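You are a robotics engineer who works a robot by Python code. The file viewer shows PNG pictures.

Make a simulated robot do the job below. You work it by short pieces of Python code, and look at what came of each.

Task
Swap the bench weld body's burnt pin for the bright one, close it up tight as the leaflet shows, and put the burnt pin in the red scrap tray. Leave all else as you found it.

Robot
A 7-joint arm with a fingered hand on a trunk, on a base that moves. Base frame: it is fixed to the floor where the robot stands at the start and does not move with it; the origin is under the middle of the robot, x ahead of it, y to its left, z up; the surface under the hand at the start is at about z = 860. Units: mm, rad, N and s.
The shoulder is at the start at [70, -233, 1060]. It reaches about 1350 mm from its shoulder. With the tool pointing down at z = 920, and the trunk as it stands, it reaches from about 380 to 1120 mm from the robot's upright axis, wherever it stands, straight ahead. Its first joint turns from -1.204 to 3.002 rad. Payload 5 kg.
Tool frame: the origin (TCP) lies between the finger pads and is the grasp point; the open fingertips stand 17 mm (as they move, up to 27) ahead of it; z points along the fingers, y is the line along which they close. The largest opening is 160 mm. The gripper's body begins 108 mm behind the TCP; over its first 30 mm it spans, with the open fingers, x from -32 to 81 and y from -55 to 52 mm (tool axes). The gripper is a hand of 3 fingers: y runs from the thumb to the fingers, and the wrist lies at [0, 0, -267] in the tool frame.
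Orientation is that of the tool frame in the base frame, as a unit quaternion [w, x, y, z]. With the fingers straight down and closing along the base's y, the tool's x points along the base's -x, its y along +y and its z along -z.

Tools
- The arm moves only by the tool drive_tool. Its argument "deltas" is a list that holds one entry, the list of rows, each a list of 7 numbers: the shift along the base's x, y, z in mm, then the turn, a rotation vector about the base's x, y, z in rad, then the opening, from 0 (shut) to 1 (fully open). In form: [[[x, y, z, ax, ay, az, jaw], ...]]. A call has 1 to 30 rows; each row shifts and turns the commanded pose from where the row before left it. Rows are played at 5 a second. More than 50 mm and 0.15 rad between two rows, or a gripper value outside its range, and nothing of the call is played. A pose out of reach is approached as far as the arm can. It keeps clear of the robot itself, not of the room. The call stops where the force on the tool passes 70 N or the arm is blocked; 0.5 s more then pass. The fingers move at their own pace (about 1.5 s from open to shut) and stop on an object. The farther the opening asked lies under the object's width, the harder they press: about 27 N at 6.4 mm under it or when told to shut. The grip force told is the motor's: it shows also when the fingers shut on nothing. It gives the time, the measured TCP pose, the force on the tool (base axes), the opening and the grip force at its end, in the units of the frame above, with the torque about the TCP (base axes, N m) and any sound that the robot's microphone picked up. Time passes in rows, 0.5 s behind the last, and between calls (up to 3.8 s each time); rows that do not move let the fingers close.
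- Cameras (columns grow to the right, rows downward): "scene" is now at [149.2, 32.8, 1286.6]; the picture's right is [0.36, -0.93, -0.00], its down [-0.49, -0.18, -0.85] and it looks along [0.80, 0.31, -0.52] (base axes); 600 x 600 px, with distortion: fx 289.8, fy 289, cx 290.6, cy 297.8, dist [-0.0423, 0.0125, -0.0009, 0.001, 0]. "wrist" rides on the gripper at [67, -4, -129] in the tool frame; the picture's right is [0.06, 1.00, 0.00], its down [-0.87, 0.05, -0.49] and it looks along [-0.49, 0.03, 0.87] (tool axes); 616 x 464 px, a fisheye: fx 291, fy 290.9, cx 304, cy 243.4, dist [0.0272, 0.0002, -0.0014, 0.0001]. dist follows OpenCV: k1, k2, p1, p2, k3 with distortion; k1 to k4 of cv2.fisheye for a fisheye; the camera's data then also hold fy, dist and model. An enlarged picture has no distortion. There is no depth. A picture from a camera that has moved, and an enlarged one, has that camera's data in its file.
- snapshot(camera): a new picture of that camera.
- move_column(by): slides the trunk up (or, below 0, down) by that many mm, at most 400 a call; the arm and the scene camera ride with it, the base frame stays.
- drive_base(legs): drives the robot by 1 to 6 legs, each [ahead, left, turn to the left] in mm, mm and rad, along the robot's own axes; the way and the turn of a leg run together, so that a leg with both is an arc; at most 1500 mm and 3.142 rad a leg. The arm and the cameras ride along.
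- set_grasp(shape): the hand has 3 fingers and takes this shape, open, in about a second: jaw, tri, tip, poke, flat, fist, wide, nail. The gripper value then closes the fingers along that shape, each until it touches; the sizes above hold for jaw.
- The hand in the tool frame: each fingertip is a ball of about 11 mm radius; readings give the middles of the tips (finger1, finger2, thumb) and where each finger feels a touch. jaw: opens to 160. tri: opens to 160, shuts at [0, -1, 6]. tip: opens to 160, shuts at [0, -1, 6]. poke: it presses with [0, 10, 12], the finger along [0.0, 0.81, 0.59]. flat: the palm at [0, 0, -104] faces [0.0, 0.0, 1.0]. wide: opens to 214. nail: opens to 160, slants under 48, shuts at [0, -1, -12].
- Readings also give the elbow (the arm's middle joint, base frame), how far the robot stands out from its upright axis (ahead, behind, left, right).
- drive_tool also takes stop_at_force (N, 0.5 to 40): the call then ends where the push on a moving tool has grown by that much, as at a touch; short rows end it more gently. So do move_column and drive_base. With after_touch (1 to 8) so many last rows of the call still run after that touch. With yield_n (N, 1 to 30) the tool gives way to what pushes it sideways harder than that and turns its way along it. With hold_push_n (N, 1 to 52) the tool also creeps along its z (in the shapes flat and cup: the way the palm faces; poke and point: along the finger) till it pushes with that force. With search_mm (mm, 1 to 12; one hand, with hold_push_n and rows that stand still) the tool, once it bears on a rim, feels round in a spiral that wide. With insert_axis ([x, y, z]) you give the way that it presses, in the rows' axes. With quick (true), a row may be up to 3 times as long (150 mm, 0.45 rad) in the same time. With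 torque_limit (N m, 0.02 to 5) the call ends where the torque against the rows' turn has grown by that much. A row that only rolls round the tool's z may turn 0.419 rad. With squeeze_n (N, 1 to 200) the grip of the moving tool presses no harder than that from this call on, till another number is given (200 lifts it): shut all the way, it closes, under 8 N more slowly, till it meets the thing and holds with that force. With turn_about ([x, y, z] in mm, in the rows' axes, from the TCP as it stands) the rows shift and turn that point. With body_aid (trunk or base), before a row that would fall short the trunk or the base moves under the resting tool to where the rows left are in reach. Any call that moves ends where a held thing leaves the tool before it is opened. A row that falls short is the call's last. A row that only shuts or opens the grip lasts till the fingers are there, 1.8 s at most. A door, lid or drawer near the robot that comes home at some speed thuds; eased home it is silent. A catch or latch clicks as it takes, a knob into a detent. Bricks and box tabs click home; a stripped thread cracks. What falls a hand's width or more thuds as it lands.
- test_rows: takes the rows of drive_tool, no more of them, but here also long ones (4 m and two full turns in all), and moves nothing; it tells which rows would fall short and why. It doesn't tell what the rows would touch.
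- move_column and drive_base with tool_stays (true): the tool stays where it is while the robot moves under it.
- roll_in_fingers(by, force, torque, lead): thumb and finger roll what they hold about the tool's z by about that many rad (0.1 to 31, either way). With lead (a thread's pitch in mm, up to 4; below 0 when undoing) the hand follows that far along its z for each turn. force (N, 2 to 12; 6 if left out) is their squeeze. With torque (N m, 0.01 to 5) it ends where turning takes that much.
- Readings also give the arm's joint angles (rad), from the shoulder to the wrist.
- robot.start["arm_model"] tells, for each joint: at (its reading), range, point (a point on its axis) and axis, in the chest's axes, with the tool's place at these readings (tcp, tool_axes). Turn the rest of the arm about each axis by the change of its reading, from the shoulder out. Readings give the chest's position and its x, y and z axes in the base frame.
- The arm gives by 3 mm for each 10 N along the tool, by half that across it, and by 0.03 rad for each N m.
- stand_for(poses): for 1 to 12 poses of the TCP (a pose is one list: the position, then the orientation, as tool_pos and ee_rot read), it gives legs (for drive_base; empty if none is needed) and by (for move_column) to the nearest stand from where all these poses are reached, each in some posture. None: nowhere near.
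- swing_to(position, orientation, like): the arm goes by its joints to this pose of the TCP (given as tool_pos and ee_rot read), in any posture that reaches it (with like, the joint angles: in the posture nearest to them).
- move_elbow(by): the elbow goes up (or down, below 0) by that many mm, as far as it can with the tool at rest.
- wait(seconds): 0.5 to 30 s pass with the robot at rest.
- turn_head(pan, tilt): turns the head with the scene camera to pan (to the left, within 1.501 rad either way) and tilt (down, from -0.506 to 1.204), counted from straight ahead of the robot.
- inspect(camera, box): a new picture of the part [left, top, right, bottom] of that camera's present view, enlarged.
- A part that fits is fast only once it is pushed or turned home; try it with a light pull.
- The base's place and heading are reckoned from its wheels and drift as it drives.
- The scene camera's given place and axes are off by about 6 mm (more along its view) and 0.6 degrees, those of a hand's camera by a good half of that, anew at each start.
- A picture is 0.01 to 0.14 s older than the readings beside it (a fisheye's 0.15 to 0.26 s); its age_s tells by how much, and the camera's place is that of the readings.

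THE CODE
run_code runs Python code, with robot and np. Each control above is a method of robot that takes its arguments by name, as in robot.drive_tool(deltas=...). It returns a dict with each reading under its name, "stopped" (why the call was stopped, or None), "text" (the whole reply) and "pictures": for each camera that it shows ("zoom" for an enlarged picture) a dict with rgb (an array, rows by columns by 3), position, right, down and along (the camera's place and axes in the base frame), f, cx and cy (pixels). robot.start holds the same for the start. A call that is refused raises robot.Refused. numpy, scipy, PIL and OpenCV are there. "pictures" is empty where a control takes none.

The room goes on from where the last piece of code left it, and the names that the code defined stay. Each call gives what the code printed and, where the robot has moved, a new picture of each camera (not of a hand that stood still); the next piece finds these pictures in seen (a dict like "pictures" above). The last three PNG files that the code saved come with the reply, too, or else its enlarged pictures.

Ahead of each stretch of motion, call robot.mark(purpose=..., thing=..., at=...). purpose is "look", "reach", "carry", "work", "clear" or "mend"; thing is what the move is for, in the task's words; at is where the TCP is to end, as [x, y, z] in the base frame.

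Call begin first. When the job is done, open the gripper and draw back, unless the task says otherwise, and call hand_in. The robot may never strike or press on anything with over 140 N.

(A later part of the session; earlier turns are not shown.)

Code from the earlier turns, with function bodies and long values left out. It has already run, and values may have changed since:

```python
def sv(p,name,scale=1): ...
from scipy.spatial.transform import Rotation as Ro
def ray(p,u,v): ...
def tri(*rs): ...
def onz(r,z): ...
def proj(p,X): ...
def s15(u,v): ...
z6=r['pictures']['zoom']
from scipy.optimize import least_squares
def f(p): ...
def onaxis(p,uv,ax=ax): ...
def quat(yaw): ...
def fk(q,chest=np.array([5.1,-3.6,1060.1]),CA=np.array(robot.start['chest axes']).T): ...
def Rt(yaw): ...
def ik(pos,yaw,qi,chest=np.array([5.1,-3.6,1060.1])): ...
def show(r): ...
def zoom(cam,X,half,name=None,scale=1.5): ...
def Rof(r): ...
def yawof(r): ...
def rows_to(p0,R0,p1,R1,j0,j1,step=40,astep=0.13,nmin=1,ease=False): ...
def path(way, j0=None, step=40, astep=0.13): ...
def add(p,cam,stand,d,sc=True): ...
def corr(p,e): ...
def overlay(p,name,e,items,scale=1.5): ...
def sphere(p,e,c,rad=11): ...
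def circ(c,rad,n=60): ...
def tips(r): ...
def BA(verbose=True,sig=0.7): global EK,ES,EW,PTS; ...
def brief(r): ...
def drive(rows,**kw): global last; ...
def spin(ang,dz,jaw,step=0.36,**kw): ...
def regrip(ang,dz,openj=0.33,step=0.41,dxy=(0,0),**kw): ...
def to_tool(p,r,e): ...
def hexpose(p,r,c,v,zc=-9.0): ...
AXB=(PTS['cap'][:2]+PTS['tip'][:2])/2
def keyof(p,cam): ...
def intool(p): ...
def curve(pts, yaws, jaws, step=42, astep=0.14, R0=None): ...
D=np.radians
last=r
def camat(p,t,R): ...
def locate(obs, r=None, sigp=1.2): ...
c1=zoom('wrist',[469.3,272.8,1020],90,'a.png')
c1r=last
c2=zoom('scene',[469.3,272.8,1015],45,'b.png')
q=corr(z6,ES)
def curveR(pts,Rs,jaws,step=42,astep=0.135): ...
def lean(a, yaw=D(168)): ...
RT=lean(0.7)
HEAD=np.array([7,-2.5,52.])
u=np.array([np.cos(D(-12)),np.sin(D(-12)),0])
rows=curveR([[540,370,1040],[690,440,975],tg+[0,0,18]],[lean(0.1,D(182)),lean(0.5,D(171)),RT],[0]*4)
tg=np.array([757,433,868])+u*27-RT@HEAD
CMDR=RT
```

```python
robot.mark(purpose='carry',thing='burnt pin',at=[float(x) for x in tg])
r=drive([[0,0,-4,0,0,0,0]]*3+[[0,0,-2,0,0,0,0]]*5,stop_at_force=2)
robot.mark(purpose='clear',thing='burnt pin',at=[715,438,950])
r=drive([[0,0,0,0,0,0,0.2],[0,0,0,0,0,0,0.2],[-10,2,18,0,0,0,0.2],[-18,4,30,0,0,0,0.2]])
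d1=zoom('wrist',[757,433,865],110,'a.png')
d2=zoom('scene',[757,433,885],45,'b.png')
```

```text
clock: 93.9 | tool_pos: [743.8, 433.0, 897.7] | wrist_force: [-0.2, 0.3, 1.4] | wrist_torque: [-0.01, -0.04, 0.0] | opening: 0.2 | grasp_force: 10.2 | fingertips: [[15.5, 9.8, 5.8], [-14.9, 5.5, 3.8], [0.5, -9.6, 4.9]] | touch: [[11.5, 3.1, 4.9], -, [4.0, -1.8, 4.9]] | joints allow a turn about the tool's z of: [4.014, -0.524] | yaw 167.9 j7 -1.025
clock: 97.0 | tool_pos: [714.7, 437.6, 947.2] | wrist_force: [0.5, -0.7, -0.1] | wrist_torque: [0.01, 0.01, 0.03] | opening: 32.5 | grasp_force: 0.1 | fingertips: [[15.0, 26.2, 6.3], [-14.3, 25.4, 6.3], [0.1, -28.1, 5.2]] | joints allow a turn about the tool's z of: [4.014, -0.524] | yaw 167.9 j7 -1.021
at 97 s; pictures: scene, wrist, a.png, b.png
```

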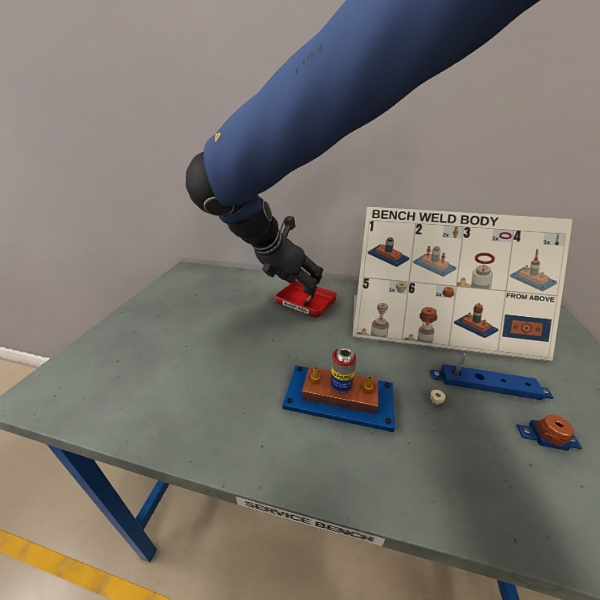

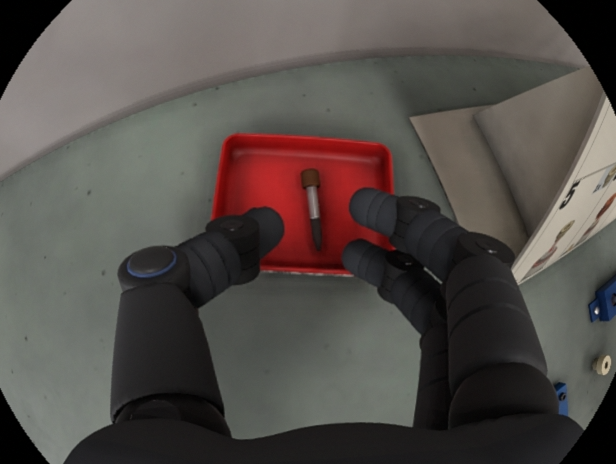

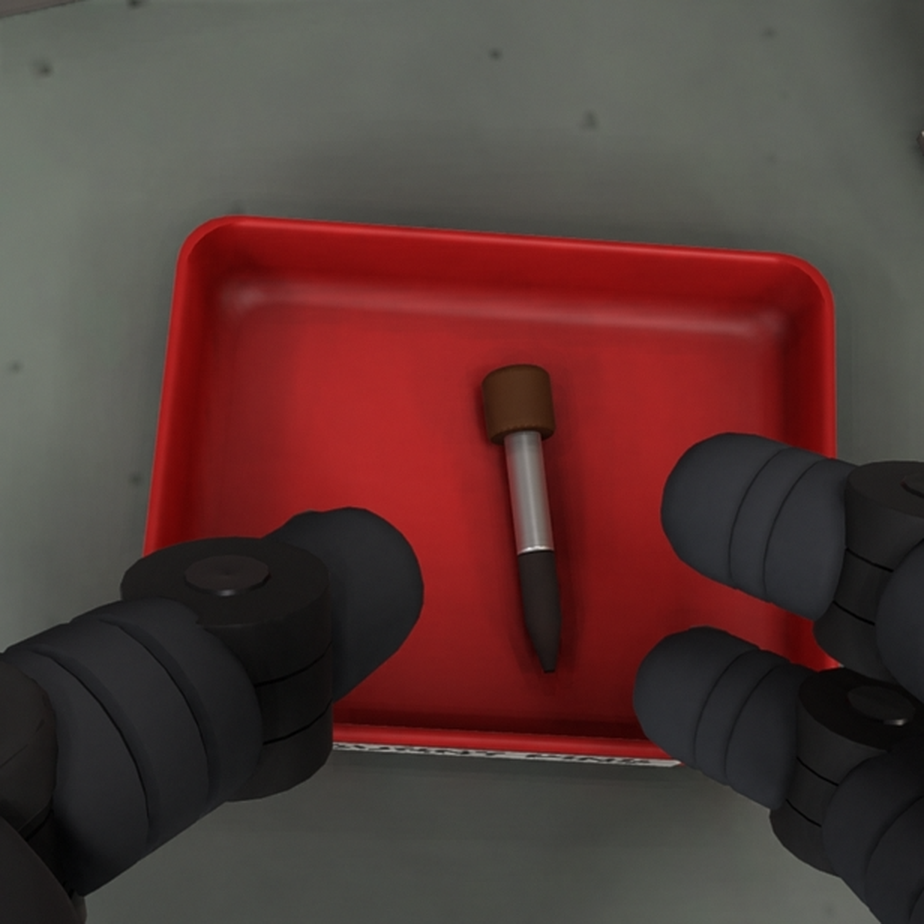

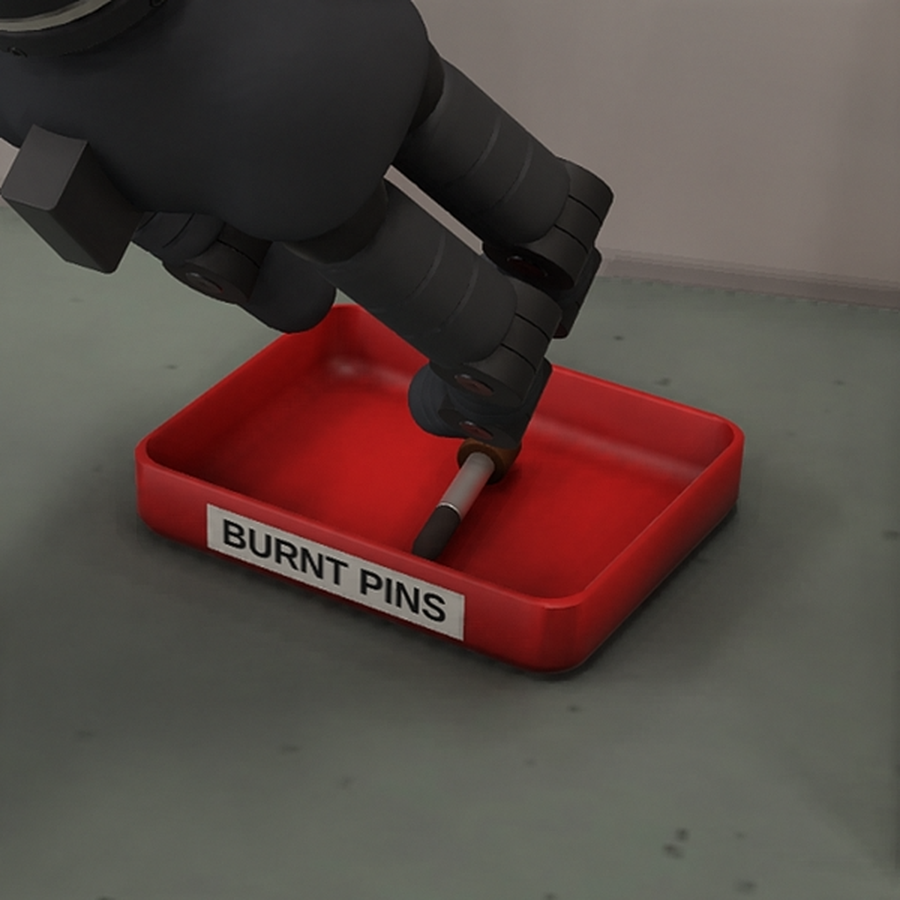

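```python
tc=locate([(c1,PTS['nL'],(231,298)),(c1,PTS['nR'],(732,331)),(c1,PTS['cBL'],(157,98)),(c1,PTS['cBR'],(819,144)),(c1,PTS['cFL'],(167,400)),(c1,PTS['bBL'],(71,28)),(c1,PTS['bBR'],(903,88))],r=c1r,sigp=1.5)
def scenefix(p,obs):
    def f(x):
        q=corr(p,ES+x);return np.r_[np.concatenate([proj(q,X)-s15(*uv) for X,uv in obs]),x[:3]/0.8,x[3:]/0.002]
    s=least_squares(f,np.zeros(6),x_scale=[1,1,1,.005,.005,.005]);print('scene res',s.fun[:-6]);return corr(p,ES+s.x)
NECK=np.r_[AXB,971.5]
qs=scenefix(c2,[(PTS['nL'],(102,787)),(PTS['nR'],(637,883)),(PTS['cBL'],(30,775))])
qw=camat(c1,tc,Rof(c1r))
print('neck',tri(ray(qs,*s15(391,628)),ray(qw,*s15(492,392))))
tp=tri(ray(qs,*s15(464,184)),ray(qw,*s15(545,655)));hd=tri(ray(qs,*s15(399,461)),ray(qw,*s15(481,481)));print(tp,hd)
Rc=Rof(c1r);a=Rc.T@(tp[0]-tc);b=Rc.T@(hd[0]-tc);print(a,b,(b-a)/np.linalg.norm(b-a),np.linalg.norm(b-a))
```

```text
tcp [ 462.81  273.17 1044.06] vs read [ 462.3  273.1 1044.8] rot [-0.3  -0.43  0.71] res [-0.3   1.11 -1.16 -0.35  0.82 -1.32 -0.18 -0.76  0.77  1.04 -0.18 -0.09
  0.38  0.33]
scene res [ 0.02 -0.05 -0.28  0.21  0.29 -0.15]
neck (array([469.53, 272.61, 971.45]), [0.17, 0.17])
(array([ 471.06,  270.72, 1058.57]), [0.2, 0.2]) (array([ 468.25,  274.8 , 1006.95]), [0.01, 0.01])
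[  7.84   3.47 -14.52] [ 5.67 -0.93 37.1 ] [-0.04 -0.08  1.  ] 51.8534809191228
at 97 s; pictures: none, as the robot has not moved
```

```python
R187=Rt(D(187));PINOFF=np.array([7.3,1.3,0]);BP=PTS['br']
tgt=np.r_[BP[:2],952]-R187@PINOFF
robot.mark(purpose='reach',thing='bright pin',at=[float(tgt[0]),float(tgt[1]),912])
rows=curveR([[600,410,1010],[565,250,1015],[583,95,980],tgt],[lean(0.35,D(176)),lean(0.08,D(185)),R187,R187],[0.2,0.18,0.15,0.12,0.11],step=40,astep=0.11)
tr=robot.test_rows(deltas=[rows])['text'];print(len(rows),tr)
if tr.startswith('every'):
    r=drive(rows);CMDR=R187
    e1=zoom('wrist',[594,70,900],100,'a.png');e1r=last
    e2=zoom('scene',[594,70,910],40,'b.png')
```

```text
13 every row is in reach
fingertips at the last pose, as now bent (base frame): [[606.0, 48.0, 945.0], [576.0, 44.0, 945.0], [585.0, 100.0, 946.0]]
clock: 100.1 | tool_pos: [586.9, 72.5, 948.6] | wrist_force: [-0.4, -1.2, 0.0] | wrist_torque: [-0.02, -0.01, 0.01] | opening: 17.4 | grasp_force: 0.1 | fingertips: [[15.6, 18.9, 6.2], [-14.7, 19.0, 5.5], [-1.1, -20.4, 5.9]] | joints allow a turn about the tool's z of: [4.712, -1.222] | yaw -172.9 j7 -1.756
at 100 s; pictures: scene, wrist, a.png, b.png
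```

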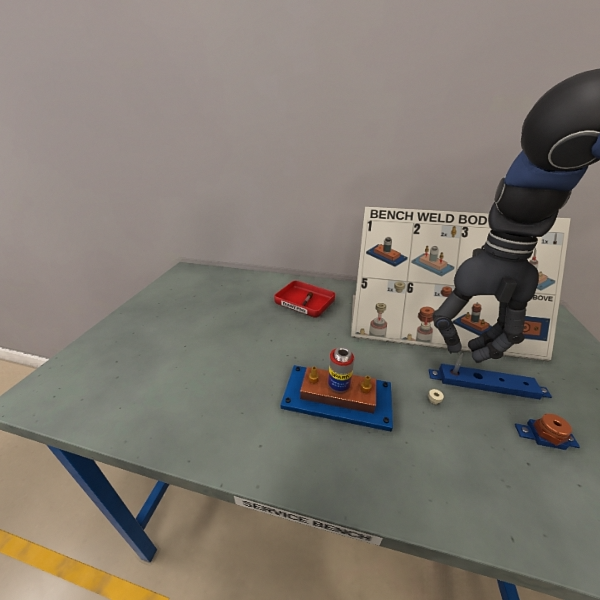

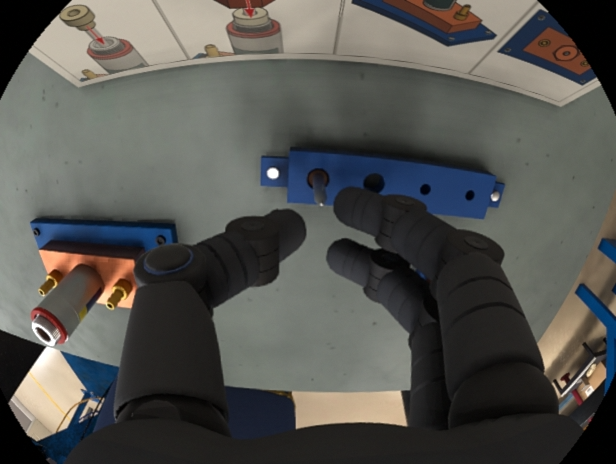

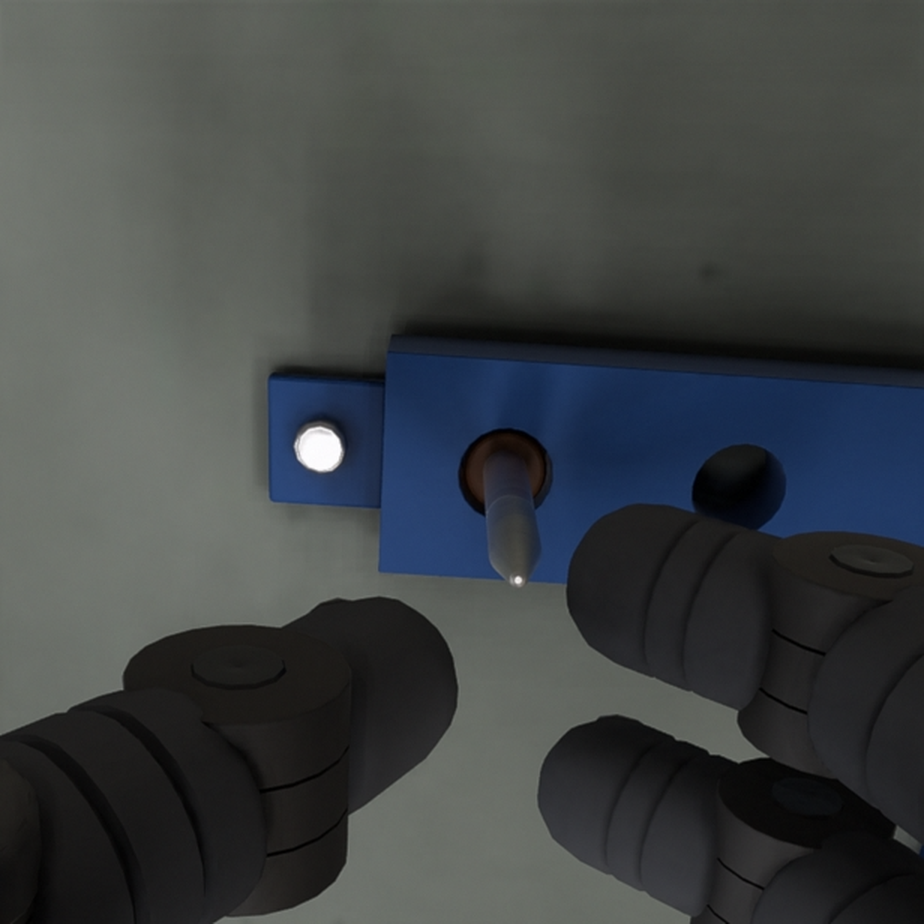

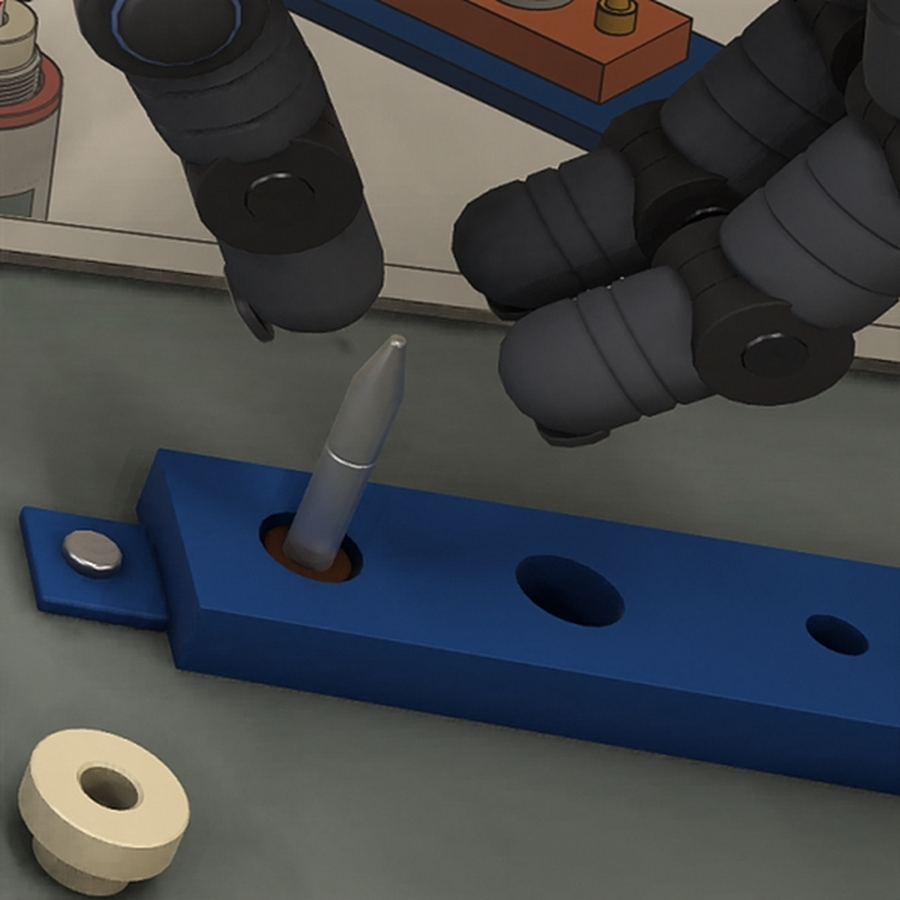

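```python
t=locate([(e1,PTS['br'],(517,579)),(e1,PTS['h1'],(506,474)),(e1,PTS['h2'],(739,488)),(e1,PTS['rv1'],(319,447))],sigp=1.5)
d=np.r_[BP[:2],911.5]-R187@PINOFF-t;print(d)
robot.mark(purpose='reach',thing='bright pin',at=[float(tgt[0]),float(tgt[1]),911.5])
r=drive([[d[0]*w,d[1]*w,d[2]*z,0,0,0,j] for w,z,j in zip([.5,.5,0,0,0],[.3,.3,.25,.15,0],[.11,.1,.09,.08,.08])]+[[0,0,0,0,0,0,0]]*3,squeeze_n=10)
f1=zoom('wrist',[594,70,900],100,'a.png');f1r=last
f2=zoom('scene',[594,70,900],40,'b.png')
```

```text
tcp [586.39  72.73 950.39] vs read [586.9  72.5 948.6] rot [ 0.95 -0.19 -0.89] res [ 0.99  0.33 -0.34  0.1  -0.12  0.63 -0.87 -1.02]
[  0.19  -2.26 -38.89]
clock: 103.3 | tool_pos: [588.9, 69.2, 911.5] | wrist_force: [0.6, -0.5, 0.8] | mean force: [0.13, 0.03, 0.12] | wrist_torque: [0.01, -0.04, 0.0] | opening: 0.2 | grasp_force: 9.7 | fingertips: [[14.7, 10.5, 6.1], [-15.4, 4.4, 5.1], [-0.1, -9.3, 4.2]] | touch: [[8.4, 5.1, 6.4], -, [3.0, -0.2, 3.5]] | joints allow a turn about the tool's z of: [4.712, -1.222] | yaw -173.0 j7 -1.738
at 103 s; pictures: scene, wrist, a.png, b.png
```

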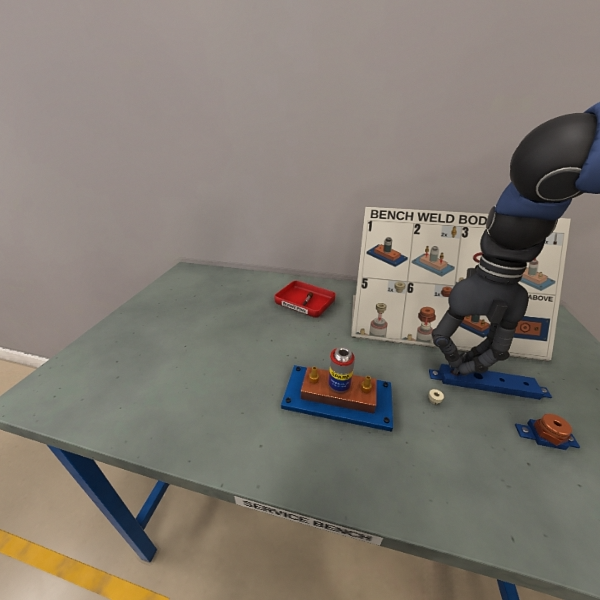

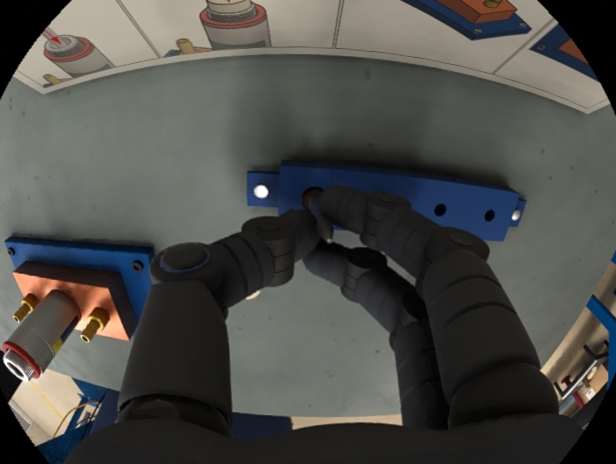

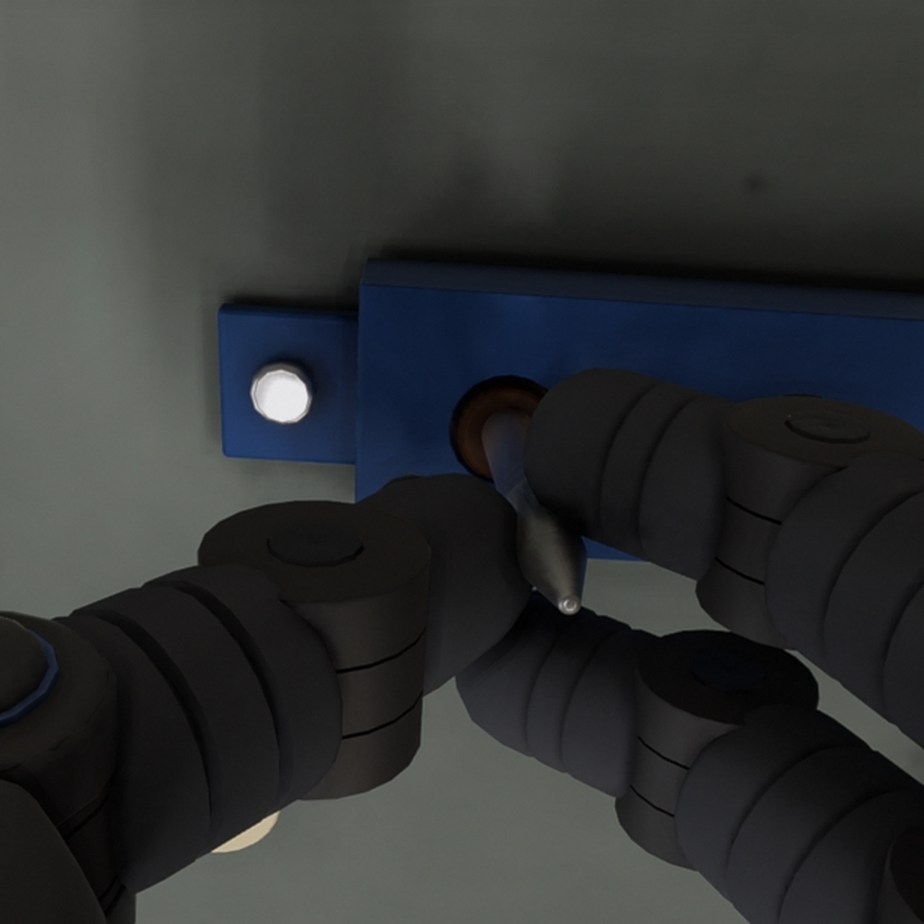

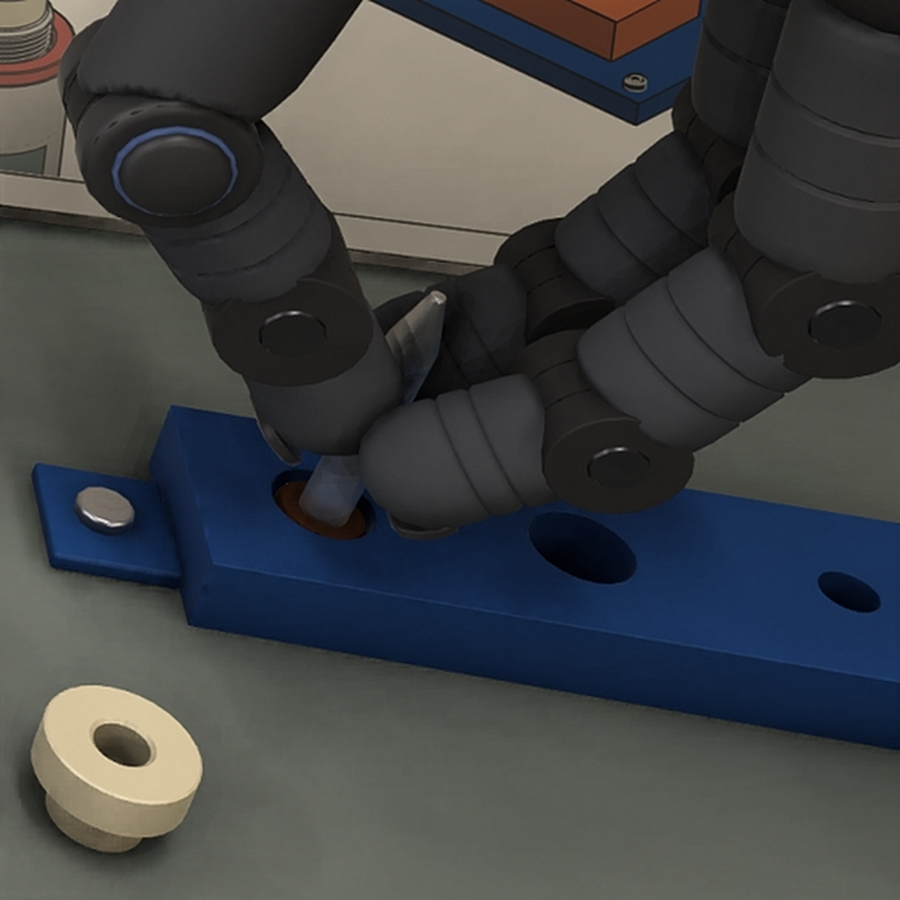

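```python
robot.mark(purpose='carry',thing='bright pin',at=[587,70,945])
r=drive([[0,0.3,3,0,0,0,0]]+[[0,0,5,0,0,0,0]]*6,stop_at_force=5)
g1p=zoom('wrist',[594,70,920],100,'a.png');g1r=last
g2p=zoom('scene',[594,70,915],40,'b.png')
```

```text
clock: 105.1 | tool_pos: [586.8, 69.4, 946.3] | wrist_force: [0.3, -0.2, 0.0] | wrist_torque: [0.04, -0.01, -0.02] | opening: 0.2 | grasp_force: 9.7 | fingertips: [[15.6, 10.3, 5.1], [-15.3, 3.9, 4.9], [-0.1, -9.3, 4.2]] | touch: [[8.6, 5.7, 5.3], -, [2.0, -0.9, 4.8]] | joints allow a turn about the tool's z of: [4.712, -1.222] | yaw -173.0 j7 -1.759
at 105 s; pictures: scene, wrist, a.png, b.png
```

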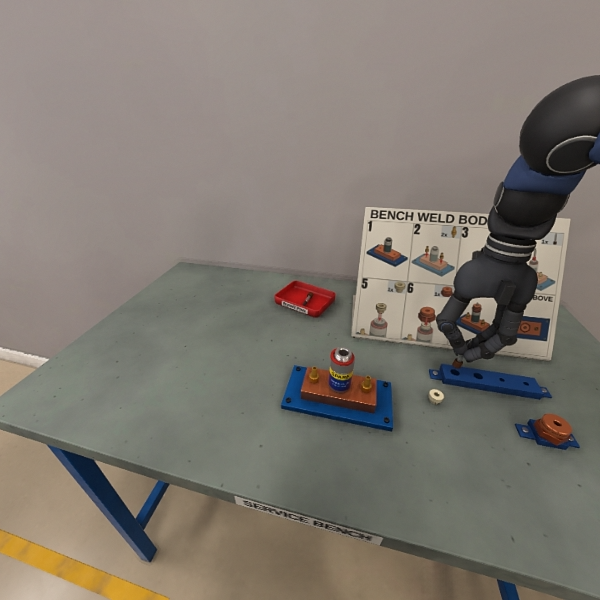

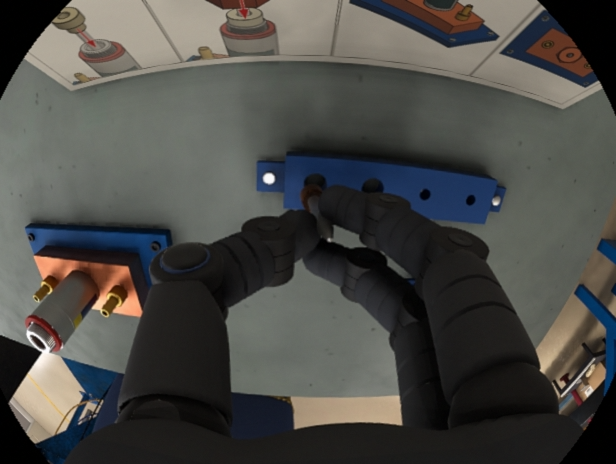

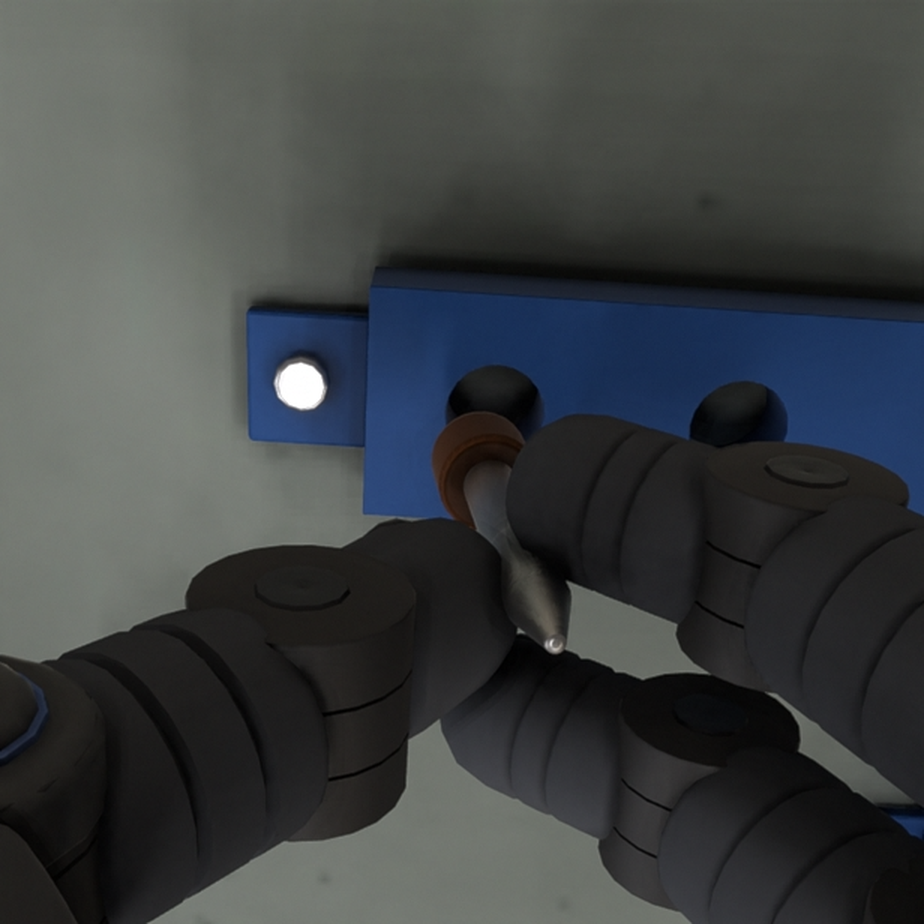

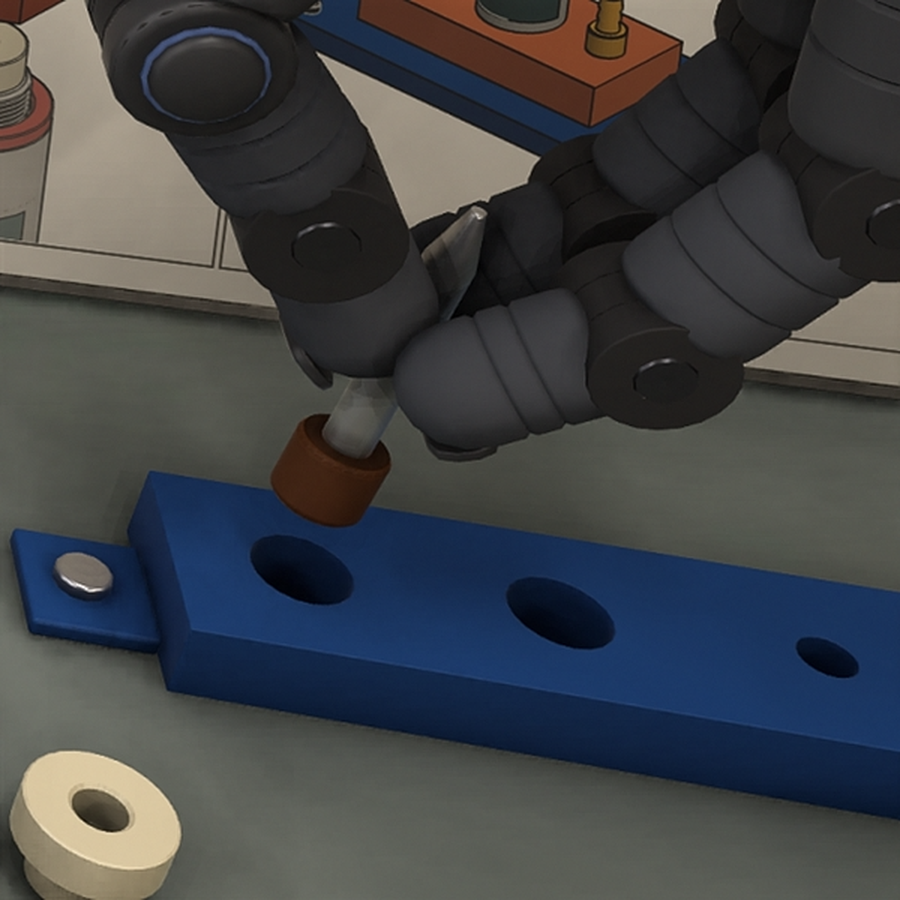

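```python
tc=locate([(g1p,PTS['h1'],(495,409)),(g1p,PTS['h2'],(739,425)),(g1p,PTS['rv1'],(301,384))],r=g1r,sigp=1.2)
qs=scenefix(g2p,[(PTS['h1'],(302,569)),(PTS['h2'],(560,613)),(PTS['h3'],(828,657)),(PTS['rv1'],(84,573))])
qw=camat(g1p,tc,Rof(g1r))
tp=tri(ray(qs,*s15(478,212)),ray(qw,*s15(556,644)));hd=tri(ray(qs,*s15(346,443)),ray(qw,*s15(486,482)));print(tp,hd)
Rc=Rof(g1r);a=Rc.T@(tp[0]-tc);b=Rc.T@(hd[0]-tc);pdir=(b-a)/np.linalg.norm(b-a);print(a,b,pdir,np.linalg.norm(b-a))
pbot=a+pdir*65.3
def upright(Rnow,pdir):
    v=Rnow@pdir;k=np.cross(v,[0,0,-1.]);ang=np.arcsin(np.linalg.norm(k));return Ro.from_rotvec(k/np.linalg.norm(k)*ang).as_matrix()@Rnow
RP=upright(R187,pdir);tgt=np.r_[AXB,971.5+14]-RP@pbot;print(tgt,pbot)
robot.mark(purpose='carry',thing='bright pin',at=[float(tgt[0]),float(tgt[1]),994])
rows=curveR([[560,110,1010],[485,235,1046],tgt],[R187,RP,RP],[0]*4,step=28,astep=0.1)
r=drive(rows);CMDR=RP
h1p=zoom('wrist',[469.3,272.8,1000],90,'a.png');h1r=last
h2p=zoom('scene',[469.3,272.8,1010],45,'b.png')
```

```text
tcp [588.53  71.33 945.18] vs read [586.8  69.4 946.3] rot [ 0.21 -0.61 -1.15] res [ 0.45  1.22 -0.65  0.22 -0.08 -1.92]
scene res [ 0.78  1.08  0.42 -0.45 -0.8  -0.22 -0.39 -0.35]
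(array([594.97,  66.63, 958.94]), [0.32, 0.32]) (array([592.74,  72.22, 906.92]), [0.06, 0.06])
[  5.85   5.42 -13.75] [ 4.2  -0.3  38.27] [-0.03 -0.11  0.99] 52.36679309137374
[ 463.4   276.   1036.36] [ 3.79 -1.71 51.12]
clock: 107.5 | tool_pos: [467.5, 277.0, 1035.2] | wrist_force: [0.1, 0.3, -0.9] | wrist_torque: [-0.05, 0.02, -0.03] | opening: 0.2 | grasp_force: 9.9 | fingertips: [[15.6, 10.3, 5.1], [-14.7, 4.3, 5.5], [-0.1, -9.3, 4.2]] | touch: [[8.5, 4.9, 6.5], -, [2.1, -0.6, 5.0]] | joints allow a turn about the tool's z of: [4.363, -1.745] | yaw -173.1 j7 -1.351
at 108 s; pictures: scene, wrist, a.png, b.png
```

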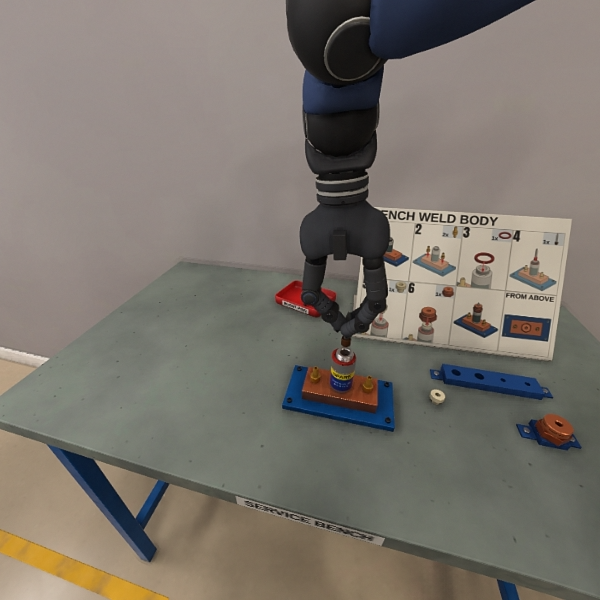

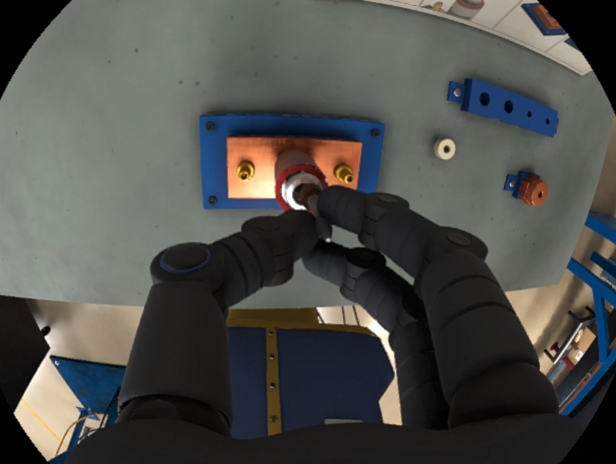

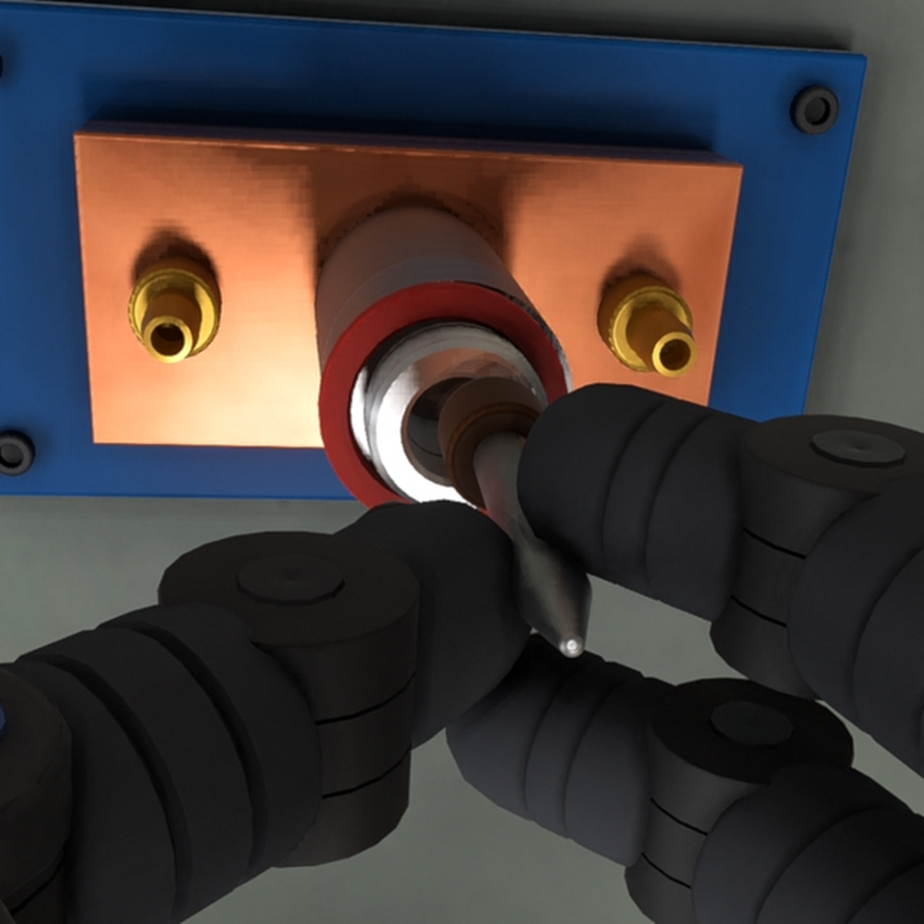

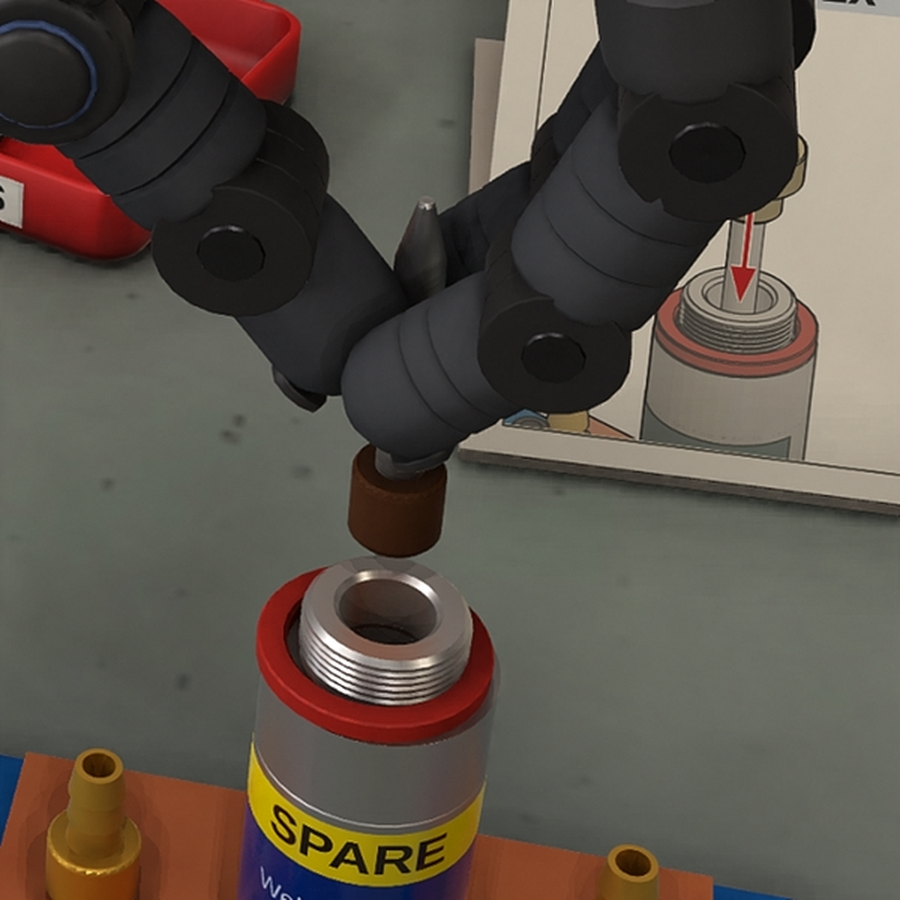

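```python
tc=locate([(h1p,PTS['nL'],(167,339)),(h1p,PTS['nR'],(675,354)),(h1p,PTS['cBL'],(74,134)),(h1p,PTS['cBR'],(743,165)),(h1p,PTS['cFL'],(94,442)),(h1p,PTS['bBR'],(815,108))],r=h1r,sigp=1.5)
def locate2(obs,r=None,sigp=1.5):
    r=r or last;R0=Rof(r);t0=np.array(r['tool_pos'])
    def f(x):
        R=Ro.from_rotvec(x[3:]).as_matrix()@R0;res=[]
        for p,X,uv in obs: res+=list(proj(camat(p,x[:3],R),X)-s15(*uv))
        return np.r_[res,(x[:3]-t0)/sigp,x[3:]/0.003]
    s=least_squares(f,np.r_[t0,0,0,0],x_scale=[1,1,1,.005,.005,.005]);print('tcp',s.x[:3],'read',t0,'rot',s.x[3:]*1000,'res',s.fun[:-6]);return s.x[:3],Ro.from_rotvec(s.x[3:]).as_matrix()@R0
tc,Rc=locate2([(h1p,PTS['nL'],(167,339)),(h1p,PTS['nR'],(675,354)),(h1p,PTS['cBL'],(74,134)),(h1p,PTS['cBR'],(743,165)),(h1p,PTS['cFL'],(94,442)),(h1p,PTS['bBR'],(815,108))],r=h1r)
qs=scenefix(h2p,[(PTS['nL'],(101,766)),(PTS['nR'],(633,862)),(PTS['cBL'],(27,753)),(NECK,(388,608))])
qw=camat(h1p,tc,Rc)
tp=tri(ray(qs,*s15(427,204)),ray(qw,*s15(572,646)));hd=tri(ray(qs,*s15(399,469)),ray(qw,*s15(499,456)));print(tp,hd)
dv=(hd[0]-tp[0])/np.linalg.norm(hd[0]-tp[0]);bot=tp[0]+dv*65.3;print(dv,bot,NECK)
Z=np.zeros(6)
def ov(q,name,items,scale=1.5): overlay(q,name,Z,items,scale)
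it=[(circ(NECK,9,40),'lime'),(circ(NECK,7.7,40),'lime'),(circ(hd[0],7.25,30),'cyan'),(circ(bot,7.25,30),'yellow')]
ov(qw,'a.png',it);ov(qs,'b.png',it)
```

```text
tcp [ 468.23  274.32 1036.45] vs read [ 467.5  277.  1035.2] rot [-1.04  0.2   0.55] res [-0.24  0.58 -0.83 -1.04  0.4  -1.37 -0.17 -0.43  0.5   1.77  0.83  0.72]
tcp [ 468.25  274.46 1036.42] read [ 467.5  277.  1035.2] rot [-2.05  0.47  0.89] res [-0.15  0.59 -0.76 -1.    0.37 -1.45 -0.18 -0.41  0.43  1.75  0.75  0.74]
scene res [-1.09 -0.26  0.64  0.26  0.1   0.22  0.26 -0.22]
(array([ 472.83,  273.56, 1049.59]), [2.08, 2.08]) (array([474.02, 272.92, 997.12]), [1.76, 1.76])
[ 0.02 -0.01 -1.  ] [474.31 272.76 984.31] [469.24 272.81 971.5 ]
at 108 s; pictures: a.png, b.png
```

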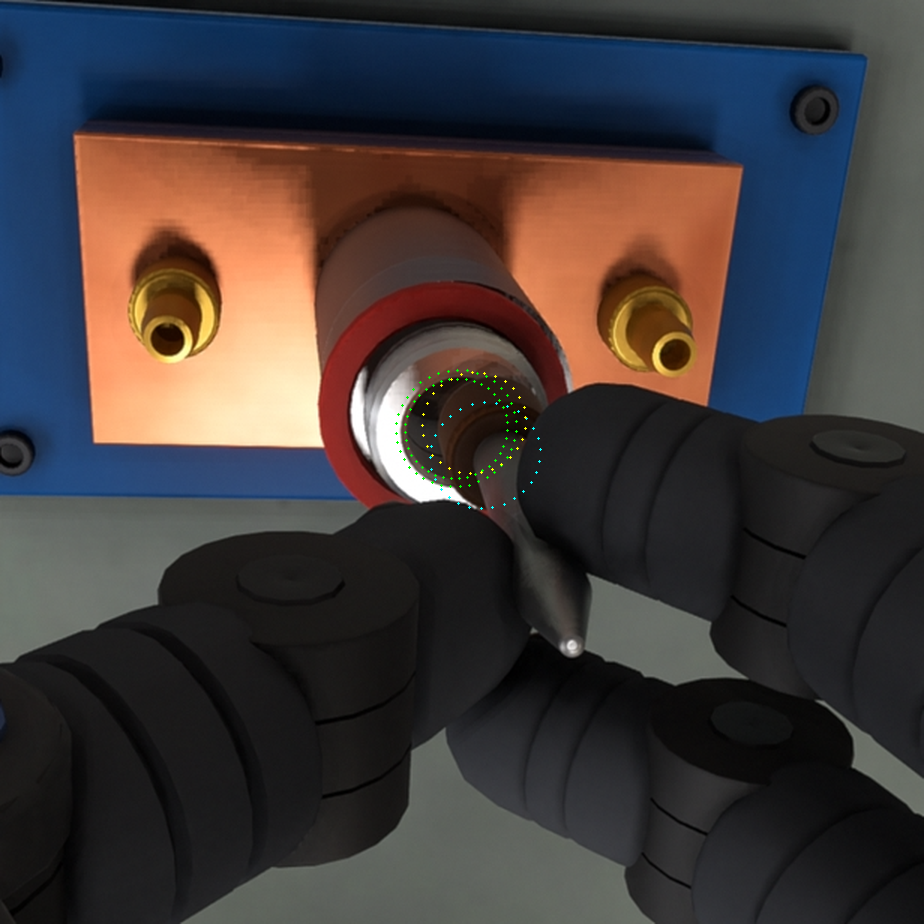

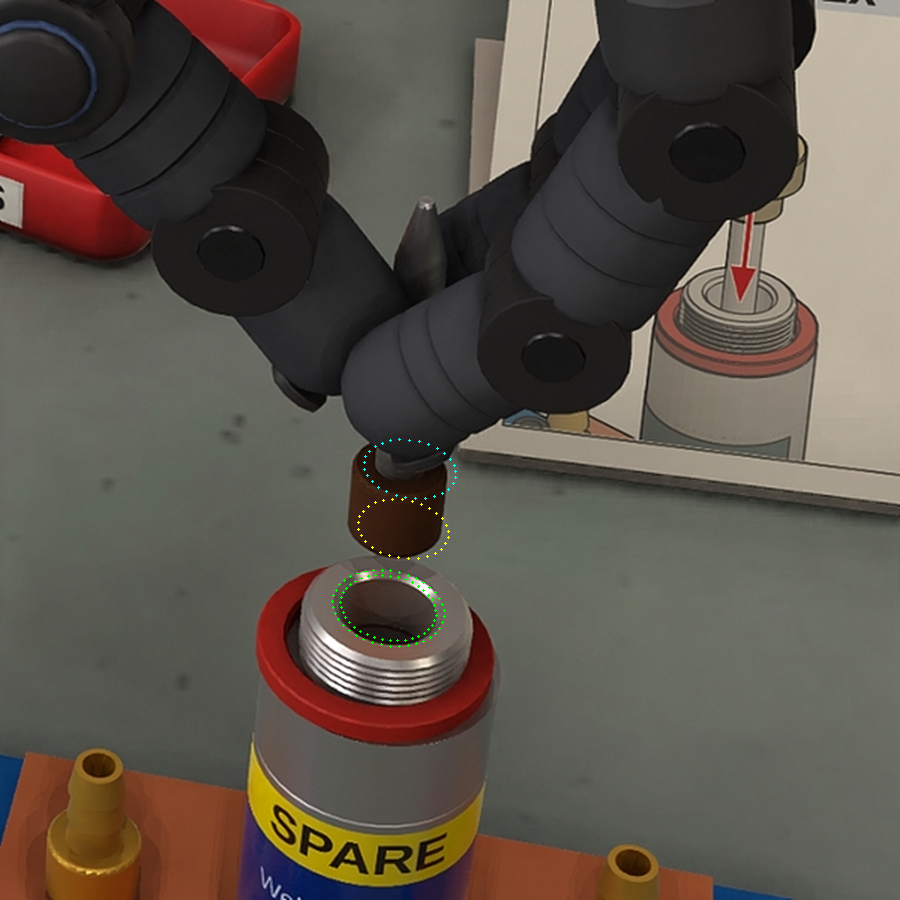

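```python
h1p=zoom('wrist',[469.3,272.8,1000],90,'a.png')
h2p=zoom('scene',[469.3,272.8,1010],45,'b.png');print(h1p['position'],h1p['age_s'])
```

```text
[ 527.   304.1 1164.4] 0.172
at 108 s; pictures: a.png, b.png
```

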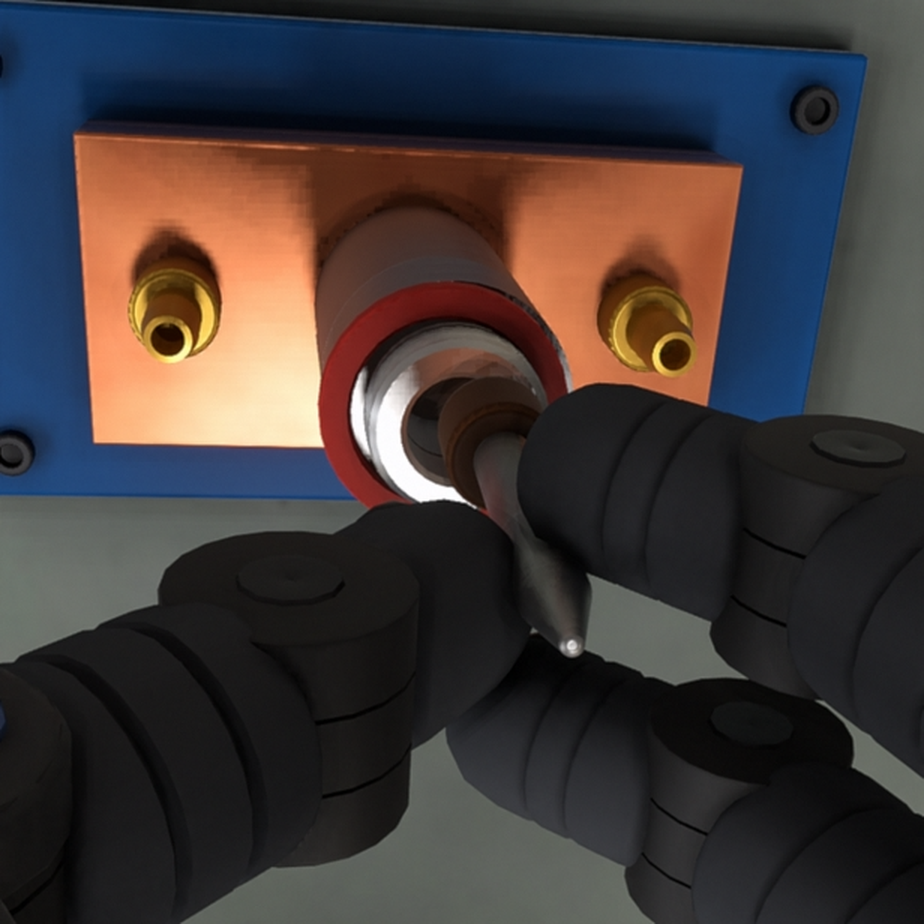

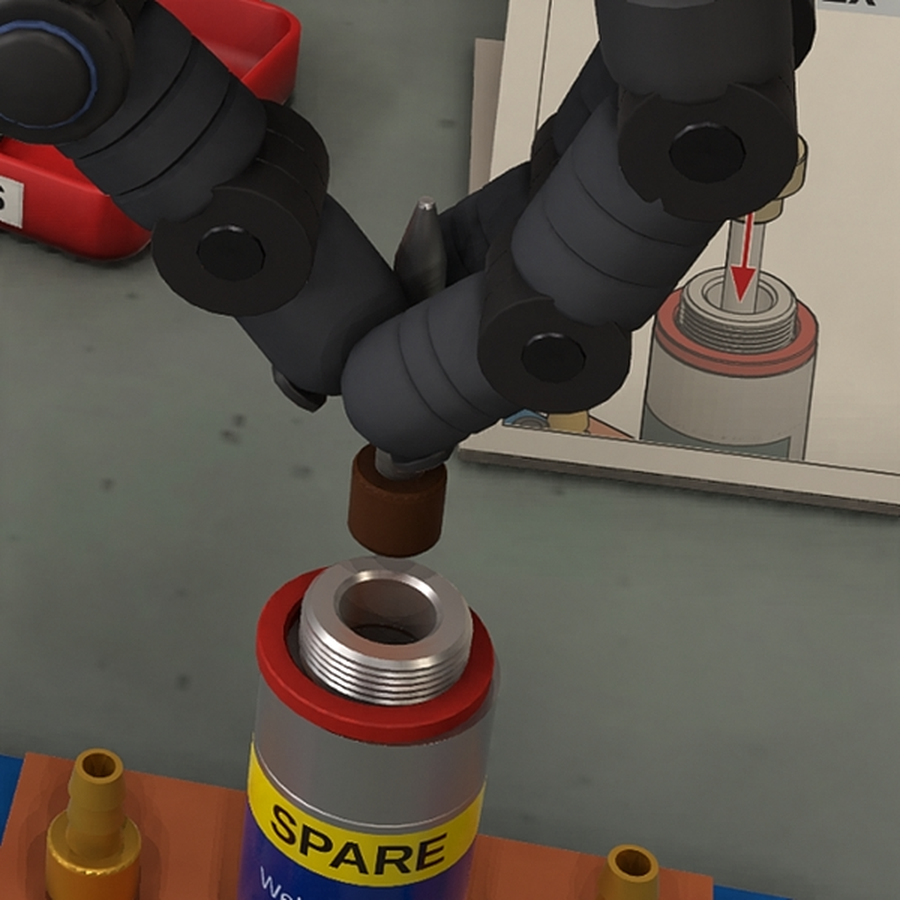

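```python
r=robot.wait(seconds=0.5);last=r;brief(r);h1r=r
h1p=zoom('wrist',[469.3,272.8,1000],90,'a.png')
h2p=zoom('scene',[469.3,272.8,1010],45,'b.png');print(h1p['position'],h1p['age_s'])
```

```text
clock: 108.0 | tool_pos: [467.5, 276.7, 1035.2] | wrist_force: [-0.2, 0.4, -0.4] | mean force: [-0.1, 0.12, -0.87] | wrist_torque: [-0.02, 0.02, -0.02] | opening: 0.2 | grasp_force: 10.2 | fingertips: [[15.6, 10.3, 5.1], [-14.7, 4.3, 5.5], [-0.1, -9.3, 4.2]] | touch: [[9.0, 4.8, 6.4], -, [2.2, -0.9, 5.1]] | yaw -173.0 j7 -1.351
[ 526.6  302.8 1165.1] 0.181
at 108 s; pictures: scene, wrist, a.png, b.png
```

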